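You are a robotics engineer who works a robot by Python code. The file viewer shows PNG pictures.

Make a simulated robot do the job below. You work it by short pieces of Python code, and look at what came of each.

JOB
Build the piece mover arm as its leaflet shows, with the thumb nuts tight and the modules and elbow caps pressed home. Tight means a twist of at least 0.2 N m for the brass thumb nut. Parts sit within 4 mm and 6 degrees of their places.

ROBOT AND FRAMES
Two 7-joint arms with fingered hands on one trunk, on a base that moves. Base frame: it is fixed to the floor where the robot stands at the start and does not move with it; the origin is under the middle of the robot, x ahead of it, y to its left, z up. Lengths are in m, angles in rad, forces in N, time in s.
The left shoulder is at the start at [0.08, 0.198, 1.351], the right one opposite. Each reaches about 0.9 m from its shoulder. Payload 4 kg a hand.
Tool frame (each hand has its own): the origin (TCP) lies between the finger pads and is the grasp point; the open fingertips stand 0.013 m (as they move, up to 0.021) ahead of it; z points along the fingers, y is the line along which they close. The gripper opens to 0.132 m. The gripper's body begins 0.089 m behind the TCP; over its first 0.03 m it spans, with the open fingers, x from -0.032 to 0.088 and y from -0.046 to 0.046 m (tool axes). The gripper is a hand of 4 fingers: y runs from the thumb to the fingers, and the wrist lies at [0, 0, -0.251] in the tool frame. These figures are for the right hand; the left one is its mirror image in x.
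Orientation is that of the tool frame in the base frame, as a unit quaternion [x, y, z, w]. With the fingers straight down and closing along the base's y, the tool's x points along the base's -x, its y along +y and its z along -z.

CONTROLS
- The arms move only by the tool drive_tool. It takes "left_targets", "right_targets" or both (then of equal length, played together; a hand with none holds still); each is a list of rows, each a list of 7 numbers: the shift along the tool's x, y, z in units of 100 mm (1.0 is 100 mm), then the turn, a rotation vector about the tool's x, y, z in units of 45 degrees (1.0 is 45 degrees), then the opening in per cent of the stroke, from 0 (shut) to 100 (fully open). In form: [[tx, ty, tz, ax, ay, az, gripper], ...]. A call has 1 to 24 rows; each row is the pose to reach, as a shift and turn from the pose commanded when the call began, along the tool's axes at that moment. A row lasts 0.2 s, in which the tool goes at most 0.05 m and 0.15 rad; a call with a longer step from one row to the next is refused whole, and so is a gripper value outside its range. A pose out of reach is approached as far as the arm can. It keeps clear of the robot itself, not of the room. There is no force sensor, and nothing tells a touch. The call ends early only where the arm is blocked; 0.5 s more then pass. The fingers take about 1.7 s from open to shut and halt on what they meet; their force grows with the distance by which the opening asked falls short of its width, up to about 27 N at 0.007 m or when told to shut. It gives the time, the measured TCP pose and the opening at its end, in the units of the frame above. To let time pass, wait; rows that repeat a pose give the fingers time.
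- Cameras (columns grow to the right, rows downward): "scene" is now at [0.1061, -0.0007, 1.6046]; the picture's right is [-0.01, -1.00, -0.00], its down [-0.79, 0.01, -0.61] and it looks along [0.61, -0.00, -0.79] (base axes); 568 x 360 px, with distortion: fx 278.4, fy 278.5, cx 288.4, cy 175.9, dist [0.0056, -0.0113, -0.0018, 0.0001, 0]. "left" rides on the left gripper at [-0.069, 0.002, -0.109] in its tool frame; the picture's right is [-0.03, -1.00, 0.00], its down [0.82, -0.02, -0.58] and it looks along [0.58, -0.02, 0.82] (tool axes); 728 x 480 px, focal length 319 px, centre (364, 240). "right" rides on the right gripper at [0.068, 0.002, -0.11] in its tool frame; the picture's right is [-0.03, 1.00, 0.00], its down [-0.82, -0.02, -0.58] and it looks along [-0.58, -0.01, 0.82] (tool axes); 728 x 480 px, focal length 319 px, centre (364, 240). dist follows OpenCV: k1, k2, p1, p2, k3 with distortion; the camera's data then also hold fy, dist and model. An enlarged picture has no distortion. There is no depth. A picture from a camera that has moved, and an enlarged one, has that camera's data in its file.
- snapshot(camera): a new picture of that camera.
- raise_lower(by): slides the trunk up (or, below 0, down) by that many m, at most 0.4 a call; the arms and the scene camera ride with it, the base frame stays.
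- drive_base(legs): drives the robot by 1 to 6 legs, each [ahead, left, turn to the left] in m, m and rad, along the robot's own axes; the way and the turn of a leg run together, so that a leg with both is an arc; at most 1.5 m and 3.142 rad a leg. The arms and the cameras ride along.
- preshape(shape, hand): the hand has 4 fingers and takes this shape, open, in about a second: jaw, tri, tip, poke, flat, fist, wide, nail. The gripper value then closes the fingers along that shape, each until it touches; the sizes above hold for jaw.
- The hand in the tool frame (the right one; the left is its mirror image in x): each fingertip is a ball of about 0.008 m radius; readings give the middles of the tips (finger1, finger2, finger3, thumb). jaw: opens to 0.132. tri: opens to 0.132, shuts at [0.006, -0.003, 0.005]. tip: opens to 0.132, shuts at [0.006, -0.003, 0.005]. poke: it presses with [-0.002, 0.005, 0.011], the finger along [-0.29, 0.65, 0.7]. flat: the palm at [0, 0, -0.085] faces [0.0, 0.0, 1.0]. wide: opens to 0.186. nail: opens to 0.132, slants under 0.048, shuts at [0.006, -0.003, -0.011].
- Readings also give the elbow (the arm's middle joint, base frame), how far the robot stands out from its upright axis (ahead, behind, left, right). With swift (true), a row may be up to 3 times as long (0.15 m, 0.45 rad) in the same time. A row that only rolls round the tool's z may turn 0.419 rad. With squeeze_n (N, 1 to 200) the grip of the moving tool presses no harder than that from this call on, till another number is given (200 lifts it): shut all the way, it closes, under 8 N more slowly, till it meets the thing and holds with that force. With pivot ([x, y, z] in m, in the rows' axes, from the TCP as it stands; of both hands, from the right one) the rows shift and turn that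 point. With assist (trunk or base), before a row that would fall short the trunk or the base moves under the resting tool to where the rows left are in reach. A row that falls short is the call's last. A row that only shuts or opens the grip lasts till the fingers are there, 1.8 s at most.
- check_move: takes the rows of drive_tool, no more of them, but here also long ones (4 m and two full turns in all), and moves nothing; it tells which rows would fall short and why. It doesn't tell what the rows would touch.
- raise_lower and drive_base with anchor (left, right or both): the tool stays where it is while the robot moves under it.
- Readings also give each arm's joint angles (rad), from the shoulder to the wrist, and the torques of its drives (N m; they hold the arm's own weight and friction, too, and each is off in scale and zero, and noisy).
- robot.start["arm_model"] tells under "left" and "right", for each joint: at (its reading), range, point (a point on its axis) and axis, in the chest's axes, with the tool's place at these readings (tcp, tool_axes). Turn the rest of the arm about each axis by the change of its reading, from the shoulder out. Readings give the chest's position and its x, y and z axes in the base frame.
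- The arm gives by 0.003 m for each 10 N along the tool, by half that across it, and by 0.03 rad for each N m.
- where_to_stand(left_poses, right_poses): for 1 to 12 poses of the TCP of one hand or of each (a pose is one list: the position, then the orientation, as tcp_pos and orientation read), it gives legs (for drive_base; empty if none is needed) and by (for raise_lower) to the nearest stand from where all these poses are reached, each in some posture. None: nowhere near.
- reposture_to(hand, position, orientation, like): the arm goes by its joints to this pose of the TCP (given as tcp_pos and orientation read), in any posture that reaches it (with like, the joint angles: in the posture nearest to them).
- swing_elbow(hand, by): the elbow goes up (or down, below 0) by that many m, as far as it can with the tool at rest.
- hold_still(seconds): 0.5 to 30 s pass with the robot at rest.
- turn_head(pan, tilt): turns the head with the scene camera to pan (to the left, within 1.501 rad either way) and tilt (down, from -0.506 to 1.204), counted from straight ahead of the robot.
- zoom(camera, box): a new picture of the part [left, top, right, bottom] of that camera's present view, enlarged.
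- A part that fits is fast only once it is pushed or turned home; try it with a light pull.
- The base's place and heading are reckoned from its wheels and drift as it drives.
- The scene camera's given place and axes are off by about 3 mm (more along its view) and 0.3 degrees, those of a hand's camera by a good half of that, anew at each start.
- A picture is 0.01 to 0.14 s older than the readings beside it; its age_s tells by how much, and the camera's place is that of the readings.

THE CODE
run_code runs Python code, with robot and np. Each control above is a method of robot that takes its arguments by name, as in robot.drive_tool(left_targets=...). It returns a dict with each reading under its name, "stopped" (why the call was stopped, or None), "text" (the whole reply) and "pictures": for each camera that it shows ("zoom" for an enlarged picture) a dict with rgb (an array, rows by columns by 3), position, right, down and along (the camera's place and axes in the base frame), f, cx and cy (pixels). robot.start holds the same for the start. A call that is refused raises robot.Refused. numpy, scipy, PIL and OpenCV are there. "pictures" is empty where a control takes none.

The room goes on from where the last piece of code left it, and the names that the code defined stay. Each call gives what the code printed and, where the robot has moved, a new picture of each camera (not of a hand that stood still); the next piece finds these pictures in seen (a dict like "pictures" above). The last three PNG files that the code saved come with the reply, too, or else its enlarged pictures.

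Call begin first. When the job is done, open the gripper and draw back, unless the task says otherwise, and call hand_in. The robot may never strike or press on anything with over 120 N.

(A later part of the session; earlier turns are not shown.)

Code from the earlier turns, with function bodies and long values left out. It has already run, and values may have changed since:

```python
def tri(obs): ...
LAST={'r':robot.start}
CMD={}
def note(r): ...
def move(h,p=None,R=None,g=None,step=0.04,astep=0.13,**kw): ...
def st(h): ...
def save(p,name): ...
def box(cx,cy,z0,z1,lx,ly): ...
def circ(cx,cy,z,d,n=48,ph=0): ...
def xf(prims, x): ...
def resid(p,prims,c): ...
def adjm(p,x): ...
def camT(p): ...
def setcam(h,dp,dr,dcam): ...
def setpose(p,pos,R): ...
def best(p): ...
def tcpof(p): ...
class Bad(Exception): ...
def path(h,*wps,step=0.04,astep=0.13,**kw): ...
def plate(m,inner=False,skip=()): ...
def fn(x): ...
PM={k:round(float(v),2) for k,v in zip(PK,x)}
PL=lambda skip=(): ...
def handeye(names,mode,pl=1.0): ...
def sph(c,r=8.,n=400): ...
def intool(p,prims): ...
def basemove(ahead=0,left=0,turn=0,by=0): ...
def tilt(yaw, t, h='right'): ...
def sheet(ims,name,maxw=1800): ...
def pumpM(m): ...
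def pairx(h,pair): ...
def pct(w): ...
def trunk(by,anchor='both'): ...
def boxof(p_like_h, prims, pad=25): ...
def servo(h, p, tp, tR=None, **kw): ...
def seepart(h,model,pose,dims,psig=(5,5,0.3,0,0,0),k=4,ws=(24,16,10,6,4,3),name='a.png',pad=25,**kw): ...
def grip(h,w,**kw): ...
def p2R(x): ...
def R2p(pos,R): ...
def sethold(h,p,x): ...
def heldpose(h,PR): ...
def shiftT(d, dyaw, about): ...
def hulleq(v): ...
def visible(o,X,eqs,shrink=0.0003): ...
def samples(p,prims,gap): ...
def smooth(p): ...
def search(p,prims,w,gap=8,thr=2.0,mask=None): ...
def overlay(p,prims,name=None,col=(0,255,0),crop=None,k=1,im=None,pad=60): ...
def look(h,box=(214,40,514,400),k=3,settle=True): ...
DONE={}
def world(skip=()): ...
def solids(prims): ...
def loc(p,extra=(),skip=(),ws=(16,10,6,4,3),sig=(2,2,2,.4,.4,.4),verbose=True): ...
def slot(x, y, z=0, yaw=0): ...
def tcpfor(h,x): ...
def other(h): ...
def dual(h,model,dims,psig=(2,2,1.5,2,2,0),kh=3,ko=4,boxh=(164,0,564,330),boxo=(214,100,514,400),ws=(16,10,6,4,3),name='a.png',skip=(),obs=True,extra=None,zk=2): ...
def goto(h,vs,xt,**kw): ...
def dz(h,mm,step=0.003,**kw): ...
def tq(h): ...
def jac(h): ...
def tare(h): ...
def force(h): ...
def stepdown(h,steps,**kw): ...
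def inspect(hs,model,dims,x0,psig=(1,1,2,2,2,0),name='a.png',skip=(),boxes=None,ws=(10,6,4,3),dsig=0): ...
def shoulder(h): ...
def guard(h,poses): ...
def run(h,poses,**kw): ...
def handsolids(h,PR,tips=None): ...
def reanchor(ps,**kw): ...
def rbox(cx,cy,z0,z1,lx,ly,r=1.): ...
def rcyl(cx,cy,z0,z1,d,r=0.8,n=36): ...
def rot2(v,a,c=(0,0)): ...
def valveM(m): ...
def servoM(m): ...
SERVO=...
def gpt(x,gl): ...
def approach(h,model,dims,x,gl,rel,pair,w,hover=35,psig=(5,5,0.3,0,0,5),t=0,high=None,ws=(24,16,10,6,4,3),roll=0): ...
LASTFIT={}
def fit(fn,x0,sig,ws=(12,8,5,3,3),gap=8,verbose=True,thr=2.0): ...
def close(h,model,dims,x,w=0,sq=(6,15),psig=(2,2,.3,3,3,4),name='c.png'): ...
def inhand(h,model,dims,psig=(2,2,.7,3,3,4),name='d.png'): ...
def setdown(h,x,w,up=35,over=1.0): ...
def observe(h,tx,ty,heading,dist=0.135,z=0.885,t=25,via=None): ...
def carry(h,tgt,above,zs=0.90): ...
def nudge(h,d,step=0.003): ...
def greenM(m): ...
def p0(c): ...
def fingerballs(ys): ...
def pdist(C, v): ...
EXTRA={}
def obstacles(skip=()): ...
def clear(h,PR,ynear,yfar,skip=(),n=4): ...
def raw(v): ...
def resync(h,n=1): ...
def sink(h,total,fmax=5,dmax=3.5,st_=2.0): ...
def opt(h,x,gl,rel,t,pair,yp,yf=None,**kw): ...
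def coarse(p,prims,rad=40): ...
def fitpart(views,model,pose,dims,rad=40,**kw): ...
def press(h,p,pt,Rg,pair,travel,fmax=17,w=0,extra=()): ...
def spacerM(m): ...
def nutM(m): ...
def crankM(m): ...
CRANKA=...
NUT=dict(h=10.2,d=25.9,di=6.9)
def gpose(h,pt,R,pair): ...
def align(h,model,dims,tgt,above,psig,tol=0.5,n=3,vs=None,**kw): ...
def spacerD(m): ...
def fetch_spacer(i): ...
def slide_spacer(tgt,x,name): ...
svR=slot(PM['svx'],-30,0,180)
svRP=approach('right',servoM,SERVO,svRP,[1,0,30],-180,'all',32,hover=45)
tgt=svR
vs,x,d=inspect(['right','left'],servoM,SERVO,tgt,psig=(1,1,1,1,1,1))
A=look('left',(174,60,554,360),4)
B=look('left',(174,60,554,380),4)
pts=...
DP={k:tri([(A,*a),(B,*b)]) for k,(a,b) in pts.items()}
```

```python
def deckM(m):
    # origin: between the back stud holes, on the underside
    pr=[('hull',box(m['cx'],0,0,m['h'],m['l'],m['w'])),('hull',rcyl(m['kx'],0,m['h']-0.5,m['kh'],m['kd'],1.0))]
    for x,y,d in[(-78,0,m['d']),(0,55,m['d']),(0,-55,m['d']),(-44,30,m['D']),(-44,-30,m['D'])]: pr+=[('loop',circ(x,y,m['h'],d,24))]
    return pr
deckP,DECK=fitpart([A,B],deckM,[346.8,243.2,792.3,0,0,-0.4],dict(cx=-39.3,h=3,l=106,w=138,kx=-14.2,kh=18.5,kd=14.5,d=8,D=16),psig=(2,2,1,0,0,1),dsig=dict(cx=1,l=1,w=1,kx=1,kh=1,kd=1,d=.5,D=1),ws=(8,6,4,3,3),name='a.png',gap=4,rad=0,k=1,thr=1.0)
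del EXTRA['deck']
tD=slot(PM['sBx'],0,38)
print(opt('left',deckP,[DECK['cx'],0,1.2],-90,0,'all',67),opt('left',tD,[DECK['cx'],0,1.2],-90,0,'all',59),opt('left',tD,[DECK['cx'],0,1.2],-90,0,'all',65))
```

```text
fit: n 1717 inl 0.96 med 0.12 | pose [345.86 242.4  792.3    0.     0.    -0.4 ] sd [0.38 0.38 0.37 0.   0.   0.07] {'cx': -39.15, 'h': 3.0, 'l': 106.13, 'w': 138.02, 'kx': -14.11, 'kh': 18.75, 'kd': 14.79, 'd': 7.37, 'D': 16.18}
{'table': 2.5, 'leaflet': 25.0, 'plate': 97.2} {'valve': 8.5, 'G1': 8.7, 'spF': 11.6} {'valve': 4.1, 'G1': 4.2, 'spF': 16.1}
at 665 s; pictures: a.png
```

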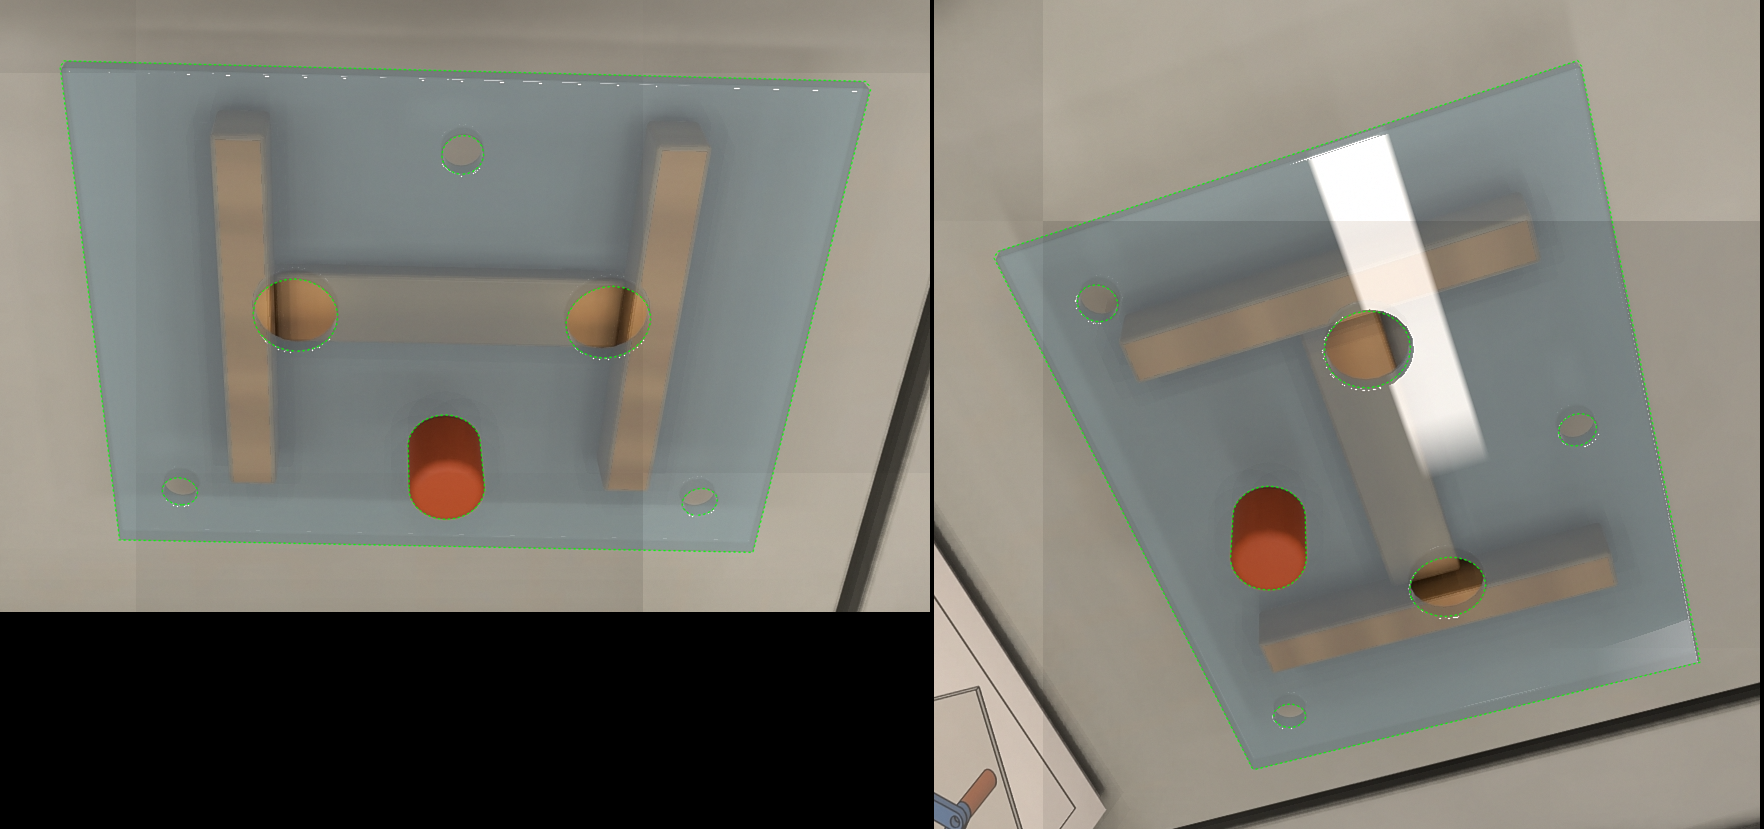

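```python
import inspect as _insp, types
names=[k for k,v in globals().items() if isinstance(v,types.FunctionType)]
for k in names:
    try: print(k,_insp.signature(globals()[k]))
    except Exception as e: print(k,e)
print(DECK); print(NUT); print(CRANKA); print(PM); print(list(DONE.keys())); print(list(EXTRA.keys()) if isinstance(EXTRA,dict) else EXTRA)
r=robot.snapshot(camera='scene')
from PIL import Image
Image.fromarray(r['pictures']['scene']['rgb']).resize((1136,720),Image.LANCZOS).save('s.png')
```

```text
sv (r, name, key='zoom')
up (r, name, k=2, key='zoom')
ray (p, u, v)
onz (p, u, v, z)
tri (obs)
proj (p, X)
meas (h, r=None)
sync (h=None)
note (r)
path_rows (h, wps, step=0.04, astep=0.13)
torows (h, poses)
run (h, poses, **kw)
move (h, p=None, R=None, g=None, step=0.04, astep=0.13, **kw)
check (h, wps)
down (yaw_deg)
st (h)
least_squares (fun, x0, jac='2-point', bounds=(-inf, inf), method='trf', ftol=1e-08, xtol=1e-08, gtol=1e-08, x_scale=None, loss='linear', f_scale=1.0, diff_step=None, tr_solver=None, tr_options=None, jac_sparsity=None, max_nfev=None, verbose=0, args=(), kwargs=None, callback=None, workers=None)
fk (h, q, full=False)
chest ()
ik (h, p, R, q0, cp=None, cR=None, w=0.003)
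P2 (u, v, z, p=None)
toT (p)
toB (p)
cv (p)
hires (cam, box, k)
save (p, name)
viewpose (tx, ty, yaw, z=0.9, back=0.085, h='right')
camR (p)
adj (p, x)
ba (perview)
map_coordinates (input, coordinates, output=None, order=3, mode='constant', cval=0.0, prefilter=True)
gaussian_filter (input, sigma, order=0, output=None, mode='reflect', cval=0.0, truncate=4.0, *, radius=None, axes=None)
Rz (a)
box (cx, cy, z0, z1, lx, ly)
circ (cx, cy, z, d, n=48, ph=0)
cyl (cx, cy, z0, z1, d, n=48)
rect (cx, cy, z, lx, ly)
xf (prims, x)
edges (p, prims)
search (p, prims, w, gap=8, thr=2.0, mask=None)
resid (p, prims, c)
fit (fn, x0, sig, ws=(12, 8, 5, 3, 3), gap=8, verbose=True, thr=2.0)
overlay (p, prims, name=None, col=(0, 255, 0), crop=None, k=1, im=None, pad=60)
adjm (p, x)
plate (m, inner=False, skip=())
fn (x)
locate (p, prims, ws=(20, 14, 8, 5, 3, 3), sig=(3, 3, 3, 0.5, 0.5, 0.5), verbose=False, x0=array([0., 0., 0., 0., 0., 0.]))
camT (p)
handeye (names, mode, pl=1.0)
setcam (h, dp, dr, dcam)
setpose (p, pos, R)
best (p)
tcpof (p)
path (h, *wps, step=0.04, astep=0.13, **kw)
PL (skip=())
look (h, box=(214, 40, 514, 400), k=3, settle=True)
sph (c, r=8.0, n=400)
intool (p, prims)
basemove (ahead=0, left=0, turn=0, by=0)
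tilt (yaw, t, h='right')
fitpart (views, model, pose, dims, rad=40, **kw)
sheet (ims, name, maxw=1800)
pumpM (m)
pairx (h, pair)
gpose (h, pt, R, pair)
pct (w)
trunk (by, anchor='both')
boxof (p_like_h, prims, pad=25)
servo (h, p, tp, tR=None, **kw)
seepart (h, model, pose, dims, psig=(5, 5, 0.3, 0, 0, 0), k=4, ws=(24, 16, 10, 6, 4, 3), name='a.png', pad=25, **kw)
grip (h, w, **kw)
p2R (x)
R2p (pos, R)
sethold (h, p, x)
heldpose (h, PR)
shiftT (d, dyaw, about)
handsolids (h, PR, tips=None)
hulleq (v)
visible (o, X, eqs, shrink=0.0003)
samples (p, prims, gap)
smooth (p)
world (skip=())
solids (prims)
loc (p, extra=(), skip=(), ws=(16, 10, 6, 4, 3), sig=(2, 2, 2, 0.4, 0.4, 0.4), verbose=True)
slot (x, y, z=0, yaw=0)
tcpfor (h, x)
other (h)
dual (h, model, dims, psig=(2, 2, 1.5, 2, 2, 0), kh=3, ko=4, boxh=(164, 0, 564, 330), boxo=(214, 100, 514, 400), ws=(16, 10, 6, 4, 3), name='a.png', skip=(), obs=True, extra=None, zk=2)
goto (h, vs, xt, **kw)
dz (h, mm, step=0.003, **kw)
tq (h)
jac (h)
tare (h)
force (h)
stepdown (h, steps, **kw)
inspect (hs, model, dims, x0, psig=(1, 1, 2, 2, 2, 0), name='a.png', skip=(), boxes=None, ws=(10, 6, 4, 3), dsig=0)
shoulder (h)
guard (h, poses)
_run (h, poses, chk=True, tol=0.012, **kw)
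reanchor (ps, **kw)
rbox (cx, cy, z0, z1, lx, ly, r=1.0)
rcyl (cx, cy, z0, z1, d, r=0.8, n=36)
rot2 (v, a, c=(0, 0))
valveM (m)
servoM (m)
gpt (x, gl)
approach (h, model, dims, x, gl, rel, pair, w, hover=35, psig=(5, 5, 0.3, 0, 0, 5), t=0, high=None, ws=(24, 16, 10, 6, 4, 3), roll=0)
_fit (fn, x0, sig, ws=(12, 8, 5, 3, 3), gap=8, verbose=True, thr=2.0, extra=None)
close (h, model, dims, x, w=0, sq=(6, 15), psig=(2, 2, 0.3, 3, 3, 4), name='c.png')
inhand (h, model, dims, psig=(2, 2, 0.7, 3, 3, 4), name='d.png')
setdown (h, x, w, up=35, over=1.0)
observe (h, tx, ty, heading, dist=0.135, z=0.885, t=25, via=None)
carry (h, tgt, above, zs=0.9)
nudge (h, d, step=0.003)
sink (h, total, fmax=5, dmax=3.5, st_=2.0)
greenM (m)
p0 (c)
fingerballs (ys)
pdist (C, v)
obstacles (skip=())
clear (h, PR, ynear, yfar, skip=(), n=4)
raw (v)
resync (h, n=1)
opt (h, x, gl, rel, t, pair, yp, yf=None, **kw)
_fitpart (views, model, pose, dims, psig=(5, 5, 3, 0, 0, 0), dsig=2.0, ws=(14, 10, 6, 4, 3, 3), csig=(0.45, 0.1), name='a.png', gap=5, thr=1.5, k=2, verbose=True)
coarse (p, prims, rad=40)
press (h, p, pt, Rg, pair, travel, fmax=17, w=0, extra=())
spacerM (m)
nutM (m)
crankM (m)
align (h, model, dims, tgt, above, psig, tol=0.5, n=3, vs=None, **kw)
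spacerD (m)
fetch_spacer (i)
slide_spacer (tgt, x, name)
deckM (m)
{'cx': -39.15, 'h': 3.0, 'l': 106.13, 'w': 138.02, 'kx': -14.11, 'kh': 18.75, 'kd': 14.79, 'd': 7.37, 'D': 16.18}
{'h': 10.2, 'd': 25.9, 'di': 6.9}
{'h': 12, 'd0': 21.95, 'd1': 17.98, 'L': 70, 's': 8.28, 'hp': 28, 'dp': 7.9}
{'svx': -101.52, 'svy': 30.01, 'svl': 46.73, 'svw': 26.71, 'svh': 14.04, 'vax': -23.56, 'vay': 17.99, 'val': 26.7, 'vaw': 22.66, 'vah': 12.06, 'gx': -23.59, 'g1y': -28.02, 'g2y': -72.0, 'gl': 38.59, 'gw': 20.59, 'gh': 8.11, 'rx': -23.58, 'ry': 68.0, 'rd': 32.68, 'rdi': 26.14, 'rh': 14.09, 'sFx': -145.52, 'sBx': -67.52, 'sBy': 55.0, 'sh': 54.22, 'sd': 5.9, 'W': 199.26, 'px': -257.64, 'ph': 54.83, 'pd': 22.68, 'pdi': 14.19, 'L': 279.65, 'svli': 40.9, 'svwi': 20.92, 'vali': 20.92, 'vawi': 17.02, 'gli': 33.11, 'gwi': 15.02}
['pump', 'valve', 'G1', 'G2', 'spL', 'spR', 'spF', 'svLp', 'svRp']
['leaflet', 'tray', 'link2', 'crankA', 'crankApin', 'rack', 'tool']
at 665 s; pictures: s.png
```

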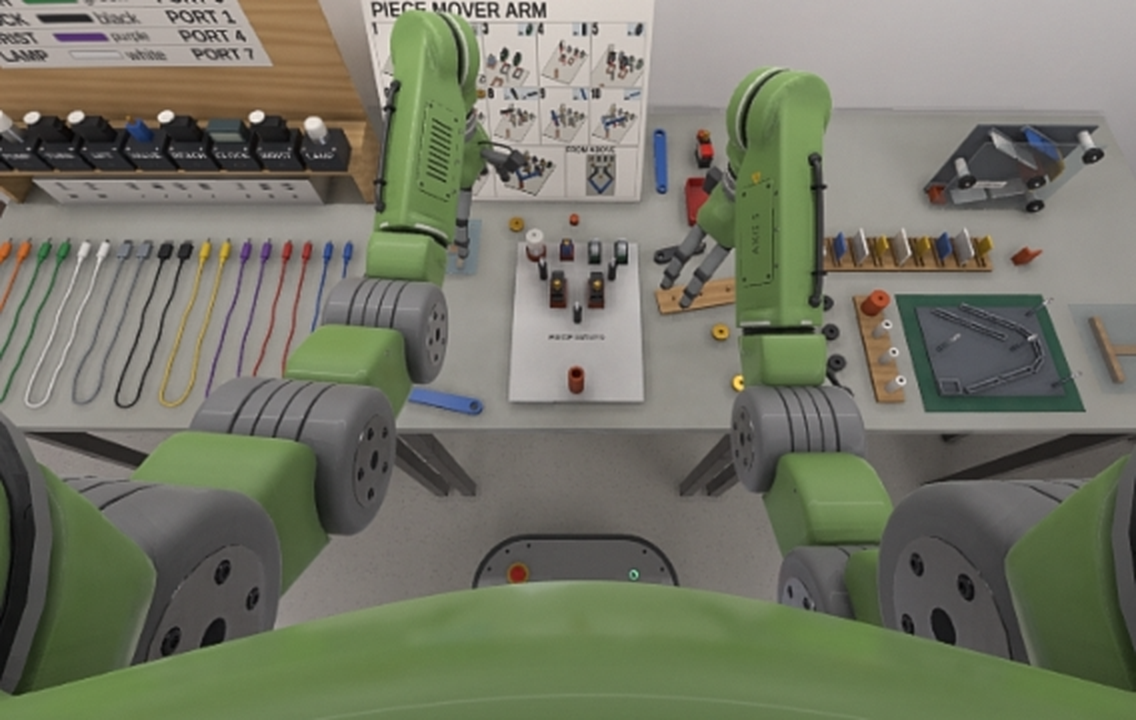

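```python
st('left'); st('right')
p=look('left',(0,0,728,480),2)
save(p,'l.png')
print(overlay(p,xf(deckM(DECK),deckP),name='o.png',k=2))
```

```text
left t 665.5 pos [0.3022 0.1661 0.8993] err mm [ 2.2016  1.0781 -0.7   ] rot err deg [ 0.35    0.2959 -0.2284] w 0.1317 q [-0.082, 0.644, 0.115, 1.112, 2.229, 2.4, 1.951]
right t 665.5 pos [ 0.1993 -0.1795  0.9177] err mm [-0.6944  0.5173 -2.3   ] rot err deg [ 0.2561 -0.006  -0.0164] w 0.1311 q [-0.014, -0.031, 0.878, 1.164, 2.011, 2.683, -0.237]
[[[192 180 167]
  [193 181 168]
  [194 182 169]
  ...
  [161 156 145]
  [162 157 145]
  [162 157 145]]

 [[192 179 167]
  [192 180 167]
  [193 181 168]
  ...
  [162 156 145]
  [162 157 145]
  [162 157 145]]

 [[192 178 167]
  [192 179 167]
  [193 180 168]
  ...
  [162 156 145]
  [162 156 145]
  [162 156 145]]

 ...

 [[213 200 184]
  [213 200 184]
  [214 201 185]
  ...
  [159 148 142]
  [160 148 143]
  [160 148 143]]

 [[214 201 186]
  [214 201 185]
  [214 200 185]
  ...
  [158 148 143]
  [159 148 143]
  [159 148 143]]

 [[214 201 186]
  [214 201 186]
  [214 200 185]
  ...
  [158 148 143]
  [159 148 143]
  [159 148 143]]]
at 666 s; pictures: scene, l.png
```

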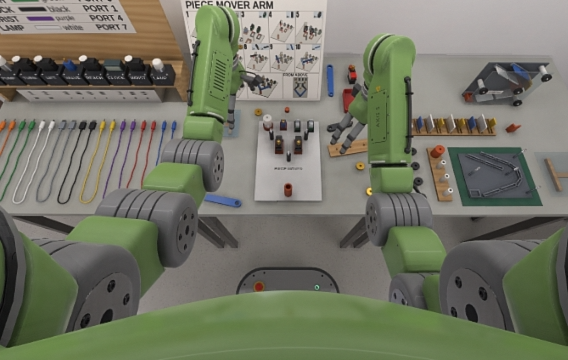

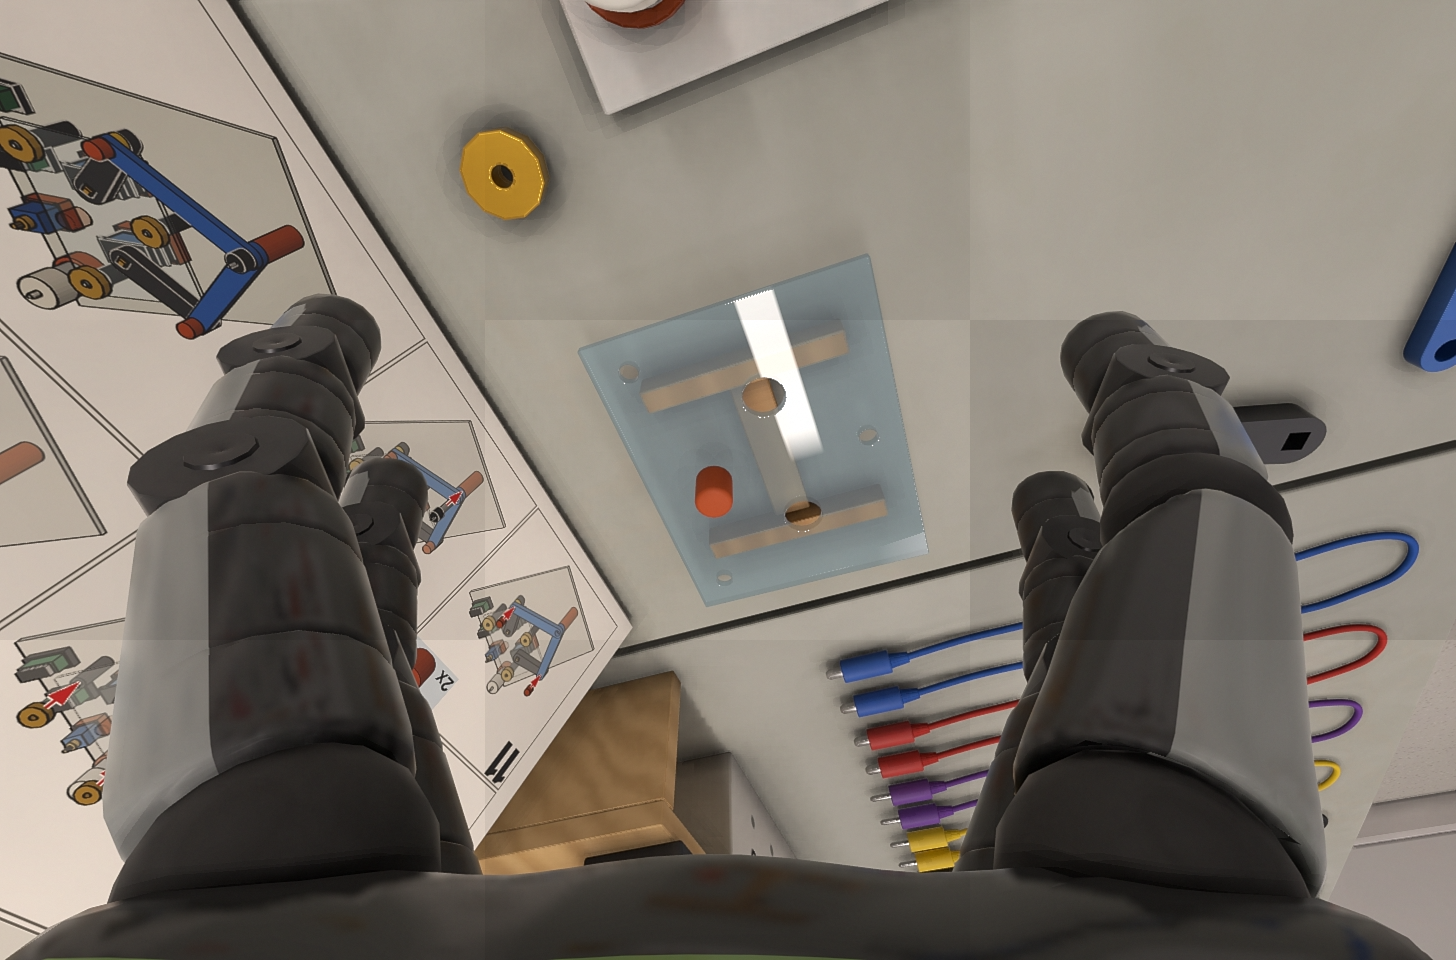

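```python
h='left'; gl=[DECK['cx'],0,1.0]
Rg=tilt(deckP[5]-90,0,h); P=gpose(h,gpt(np.array(deckP),gl),Rg,'all'); print(P)
path(h,([0.28,0.22,0.92],tilt(-10,0,h),pct(118)),([P[0],P[1],0.90],Rg,None))
move(h,P+[0,0,0.045],step=0.015); note(robot.hold_still(seconds=0.8))
p,x1=seepart(h,deckM,np.array(deckP),DECK,psig=(4,4,.3,0,0,2),k=3,name='a.png',thr=1.0)
print(x1-deckP, LASTFIT['inl']); st(h); print(LAST['r']['left_fingertips'])
```

```text
[0.3074 0.2427 0.7983]
coarse [-1.2 -0.   0. ] [0.74] fit: n 840 inl 0.84 med 0.31 | pose [344.83 242.36 792.29   0.     0.    -0.38] sd [0.02 0.04 0.05 0.   0.   0.03] 
[-1.0308 -0.0492 -0.0093  0.      0.      0.0125] 0.8369047619047619
left t 673.4 pos [0.3093 0.2427 0.8424] err mm [ 1.9205  0.0681 -0.899 ] rot err deg [-0.0284  0.3228 -0.0388] w 0.118 q [0.061, 0.586, 0.29, 0.775, 2.463, 2.032, -0.757]
[[-0.0177, 0.0669, 0.0049], [0.0184, 0.0672, 0.0051], [0.0177, -0.0681, 0.0049], [-0.0176, -0.0665, 0.0048]]
at 673 s; pictures: scene, left, a.png
```

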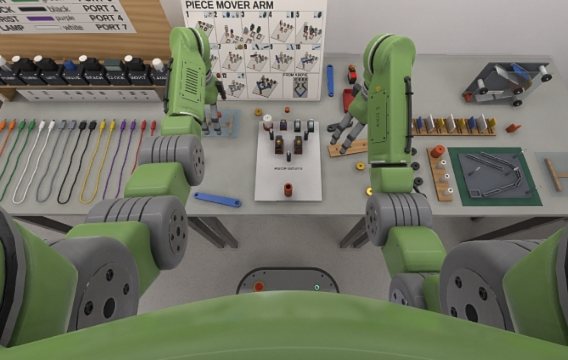

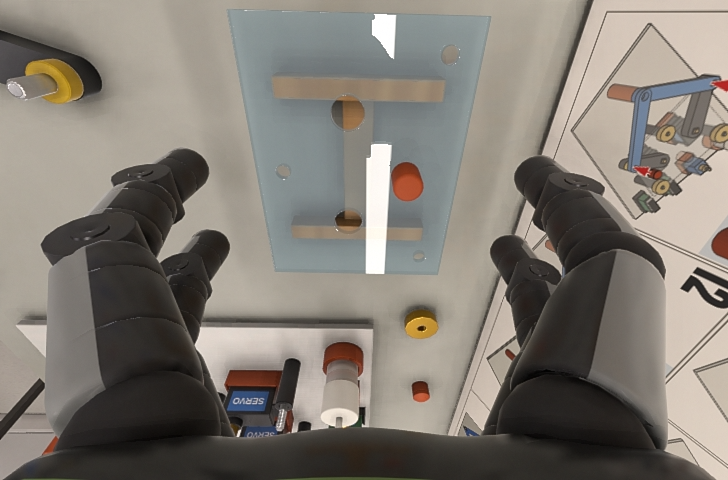

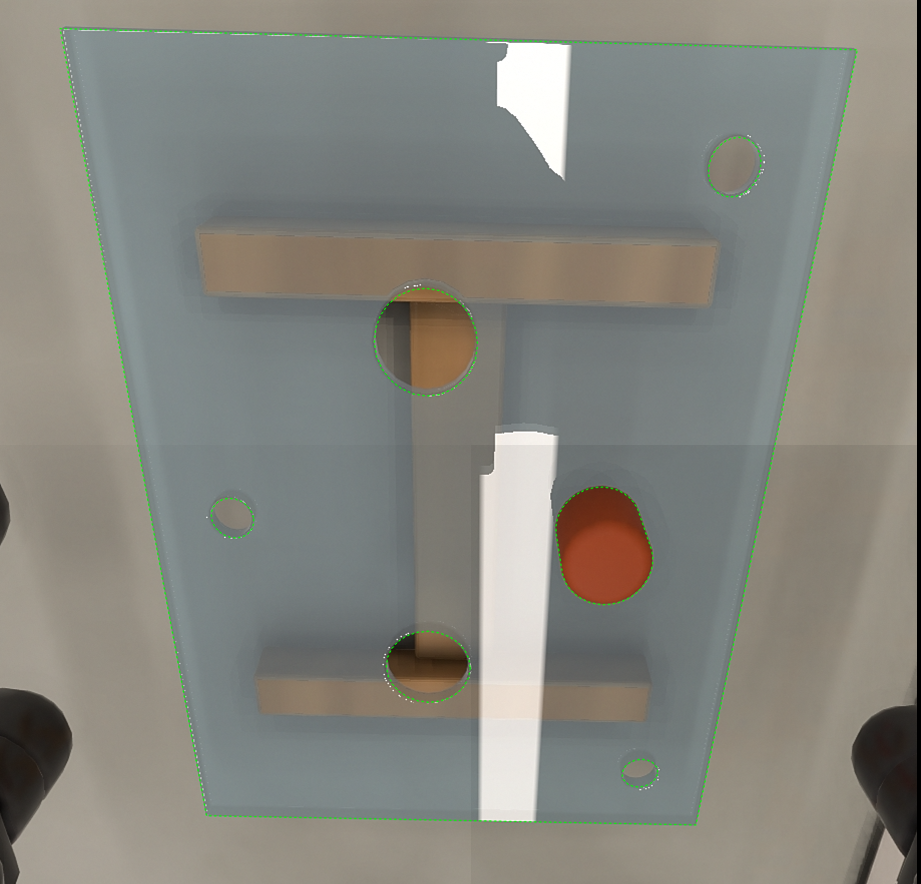

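```python
Rg=tilt(x1[5]-90,0,h)
servo(h,p,gpose(h,gpt(x1,gl),Rg,'all')+[0,0,0.02],Rg,step=0.01)
dz(h,-15,step=0.006)
p,x2=seepart(h,deckM,x1,DECK,psig=(4,4,1.0,.5,.5,2),k=3,name='a.png',thr=1.0)
P=gpose(h,gpt(x2,gl),tilt(x2[5]-90,0,h),'all'); print('rest',((P-tcpof(p)[0])*1000).round(2), 'tcp',tcpof(p)[0]*1000)
st(h)
```

```text
coarse [0.1 0.3 0. ] [0.72] fit: n 1036 inl 0.83 med 0.29 | pose [344.97 242.52 792.11  -0.09  -0.07  -0.4 ] sd [0.02 0.03 0.05 0.03 0.06 0.02] 
rest [ 0.22  0.13 -5.28] tcp [306.3009 242.6568 803.3427]
left t 676.0 pos [0.3061 0.2427 0.8027] err mm [ 0.8675  0.5429 -1.5978] rot err deg [ 0.0322  0.2118 -0.1983] w 0.118 q [0.061, 0.616, 0.194, 0.735, 2.546, 1.871, -0.675]
at 676 s; pictures: scene, left, a.png
```

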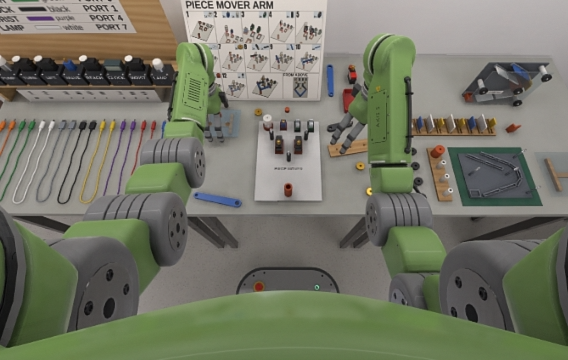

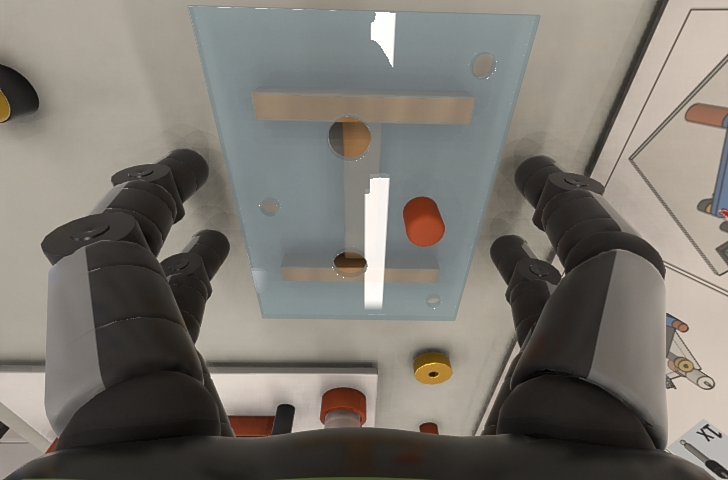

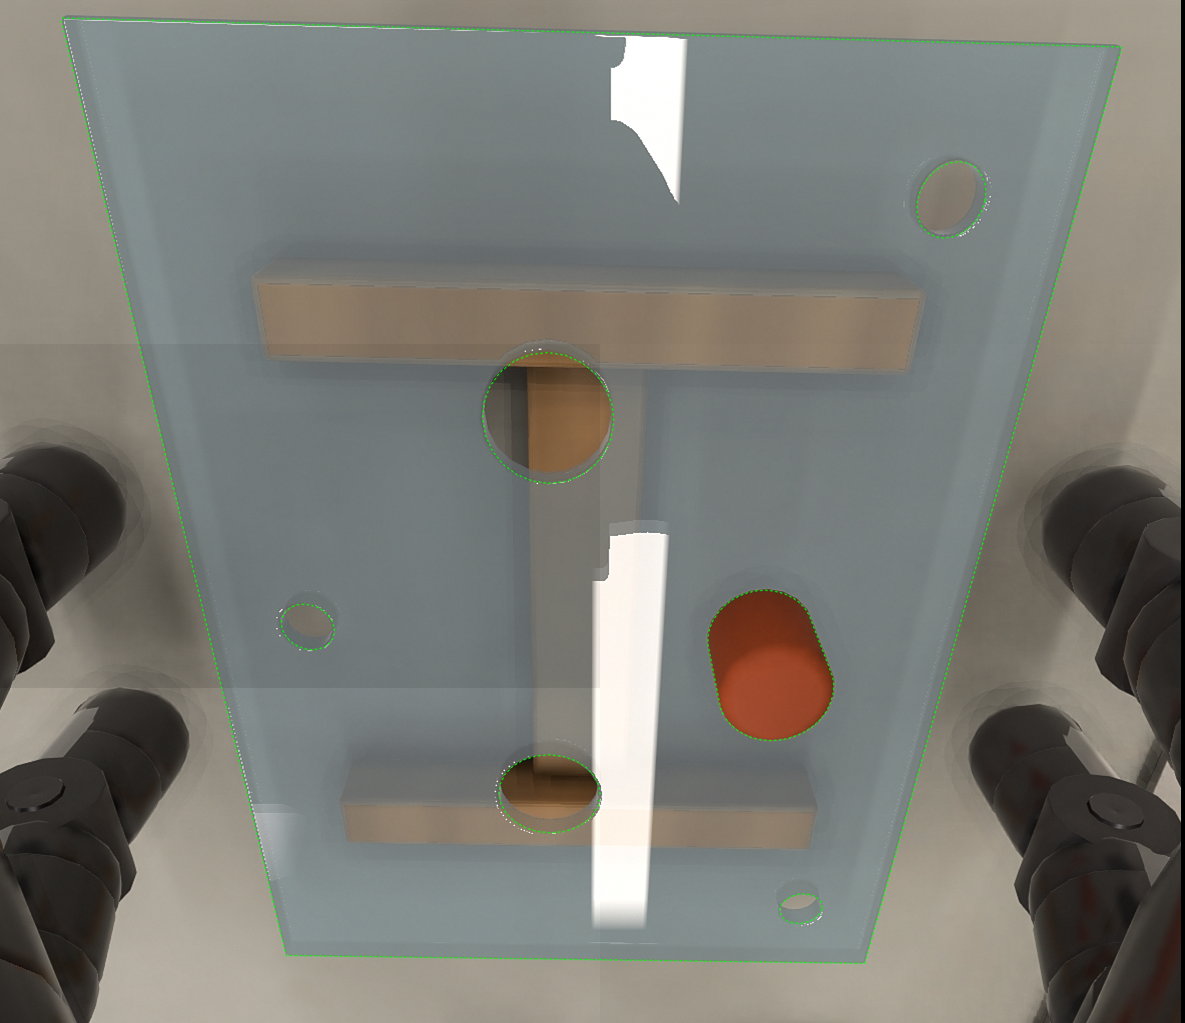

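```python
tare(h)
servo(h,p,P,tilt(x2[5]-90,0,h),step=0.003); note(robot.hold_still(seconds=0.5)); print('F',force(h).round(1)); st(h)
for w,s in ((112,5),(107,5),(102,6),(99,12)):
    print(w,grip(h,w,squeeze_n=s),LAST['r']['left_fingertips'])
p,x3=seepart(h,deckM,x2,DECK,psig=(2,2,1.0,1,1,2),k=3,name='a.png',thr=1.0); sethold(h,p,x3)
```

```text
F [ 0.2 -0.  -0.1]
left t 677.3 pos [0.3081 0.2432 0.7977] err mm [ 2.6964  0.8868 -1.3201] rot err deg [ 0.0532  0.1257 -0.3271] w 0.118 q [0.061, 0.628, 0.176, 0.723, 2.559, 1.845, -0.661]
112 0.1107 [[-0.0181, 0.0628, 0.005], [0.0177, 0.0631, 0.0058], [0.0188, -0.064, 0.0059], [-0.0178, -0.0645, 0.0049]]
107 0.1063 [[-0.0181, 0.0614, 0.0064], [0.018, 0.0613, 0.0055], [0.018, -0.0617, 0.0047], [-0.0175, -0.0595, 0.0048]]
102 0.1032 [[-0.0181, 0.059, 0.0046], [0.0176, 0.0589, 0.0061], [0.0183, -0.0586, 0.0054], [-0.0193, -0.0594, 0.006]]
99 0.1022 [[-0.018, 0.0577, 0.0059], [0.0178, 0.0574, 0.0057], [0.0187, -0.0577, 0.0058], [-0.0179, -0.0578, 0.0061]]
coarse [0.5 0.5 0. ] [0.67] fit: n 1007 inl 0.87 med 0.26 | pose [345.61 243.25 791.98  -0.22  -0.04  -0.13] sd [0.02 0.02 0.04 0.03 0.05 0.02] 
in hand mm [ -0.3026 -38.6398   5.4422] axis [-0.0038 -0.0006 -1.    ]
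at 685 s; pictures: scene, left, a.png
```

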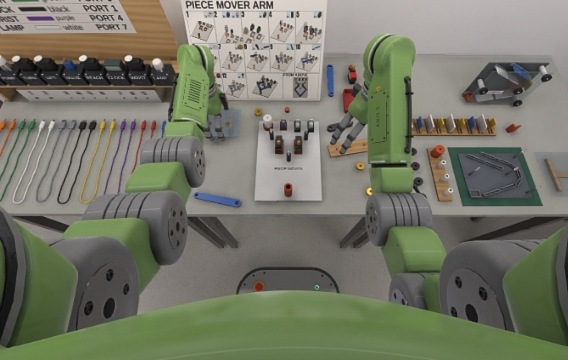

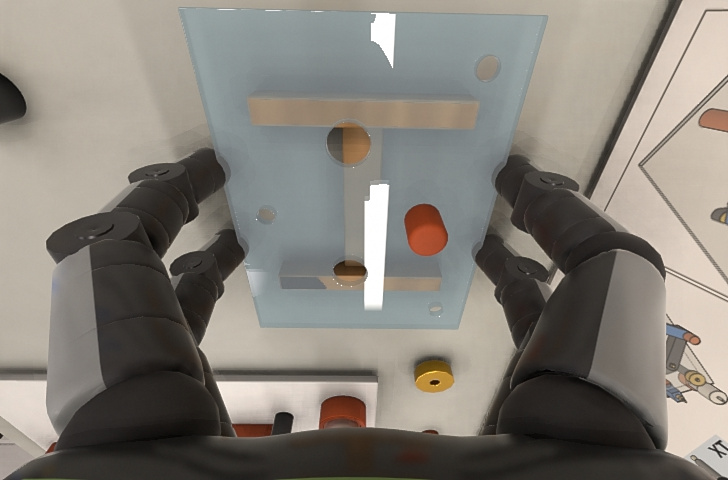

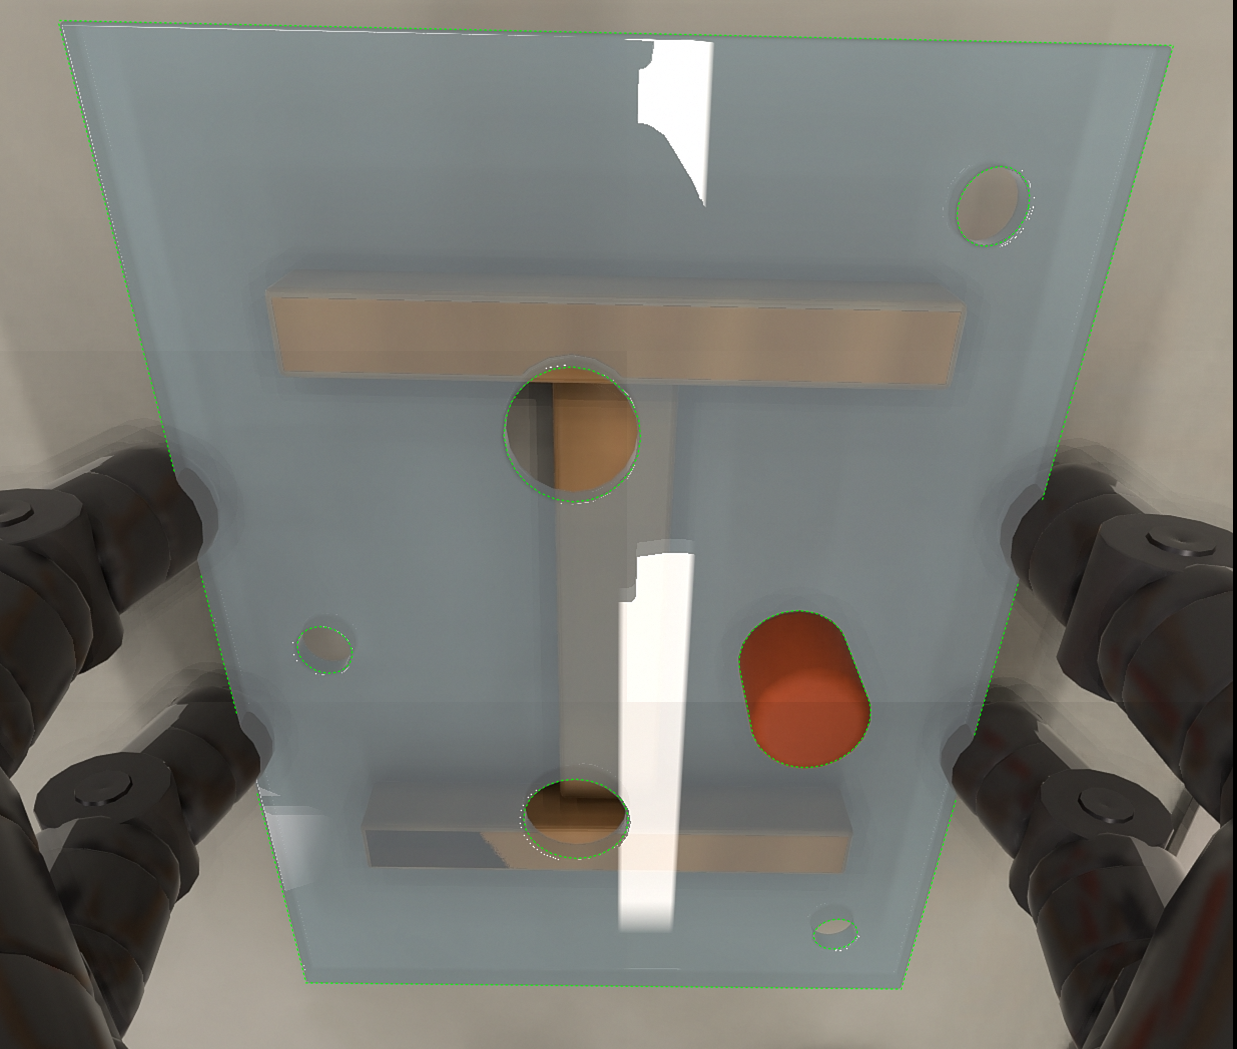

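```python
dz(h,6,step=0.002); note(robot.hold_still(seconds=1.0))
def inhand(h,model,dims,psig=(2,2,.7,3,3,4),name='d.png',k=4,thr=1.5):
    p=look(h,boxof(h,xf(model(dims),heldpose(h,CMD[h]))),k)
    x,_=fitpart([p],model,heldpose(h,tcpof(p)),dims,psig=psig,dsig=0,csig=(0,0),ws=(14,10,6,4,3),name=name,k=1,thr=thr); sethold(h,p,x); return x
x=inhand(h,deckM,DECK,psig=(2,2,1.5,2,2,2),k=3,thr=1.0,name=None)
dz(h,14,step=0.004); note(robot.hold_still(seconds=1.5))
x=inhand(h,deckM,DECK,psig=(2,2,1.5,2,2,2),k=3,thr=1.0); print(LAST['r']['left_grip_width'])
```

```text
coarse [0. 0. 0.] [0.75] fit: n 1009 inl 0.87 med 0.26 | pose [345.16 243.22 798.24  -0.38  -0.02  -0.17] sd [0.02 0.02 0.04 0.03 0.05 0.02] 
in hand mm [ -0.3018 -38.6402   5.5273] axis [-0.007 -0.001 -1.   ]
coarse [0. 0. 0.] [0.79] fit: n 1009 inl 0.86 med 0.27 | pose [345.17 243.56 812.71  -0.42  -0.02  -0.19] sd [0.02 0.02 0.05 0.03 0.06 0.02] 
in hand mm [ -0.3041 -38.6401   5.5145] axis [-0.007  -0.0007 -1.    ]
0.1022
at 691 s; pictures: scene, left, d.png
```

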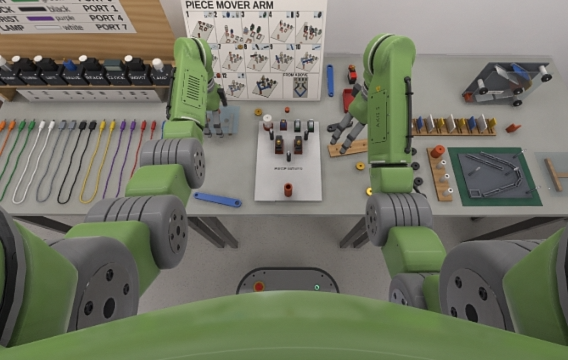

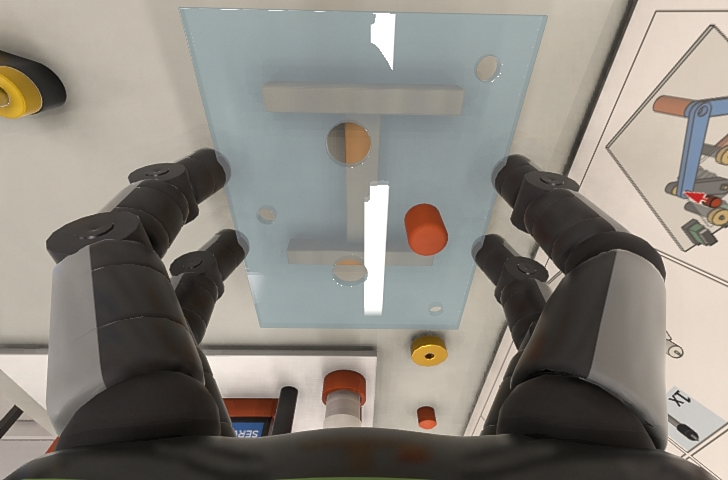

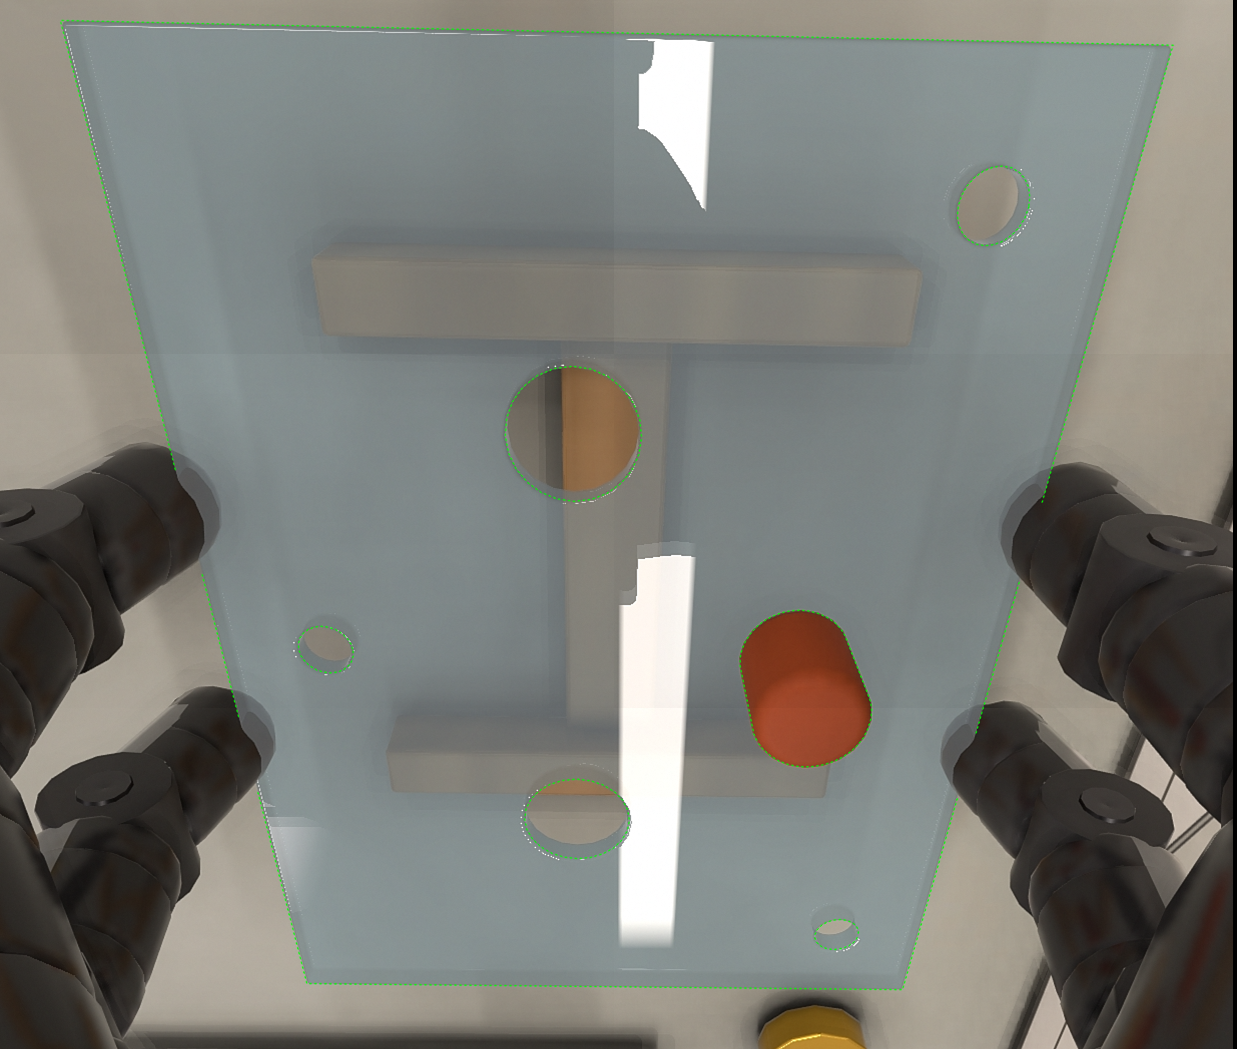

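```python
tD=slot(PM['sBx'],0,38); print(tD)
carry('left',tD,27,zs=0.905)
observe('right',0.2125,0.0107,90,dist=0.20,z=0.895,t=20)
note(robot.hold_still(seconds=0.6))
x0=heldpose('left',CMD['left']); pr=xf(deckM(DECK),x0)
pl=look('left',(130,0,600,400),3); pr_=look('right',(164,100,564,440),3,settle=False)
save(pl,'l.png'); save(pr_,'r.png')
```

```text
[251.6801  10.6825 827.3      0.       0.      -0.07  ]
at 700 s; pictures: scene, right, left, l.png, r.png
```

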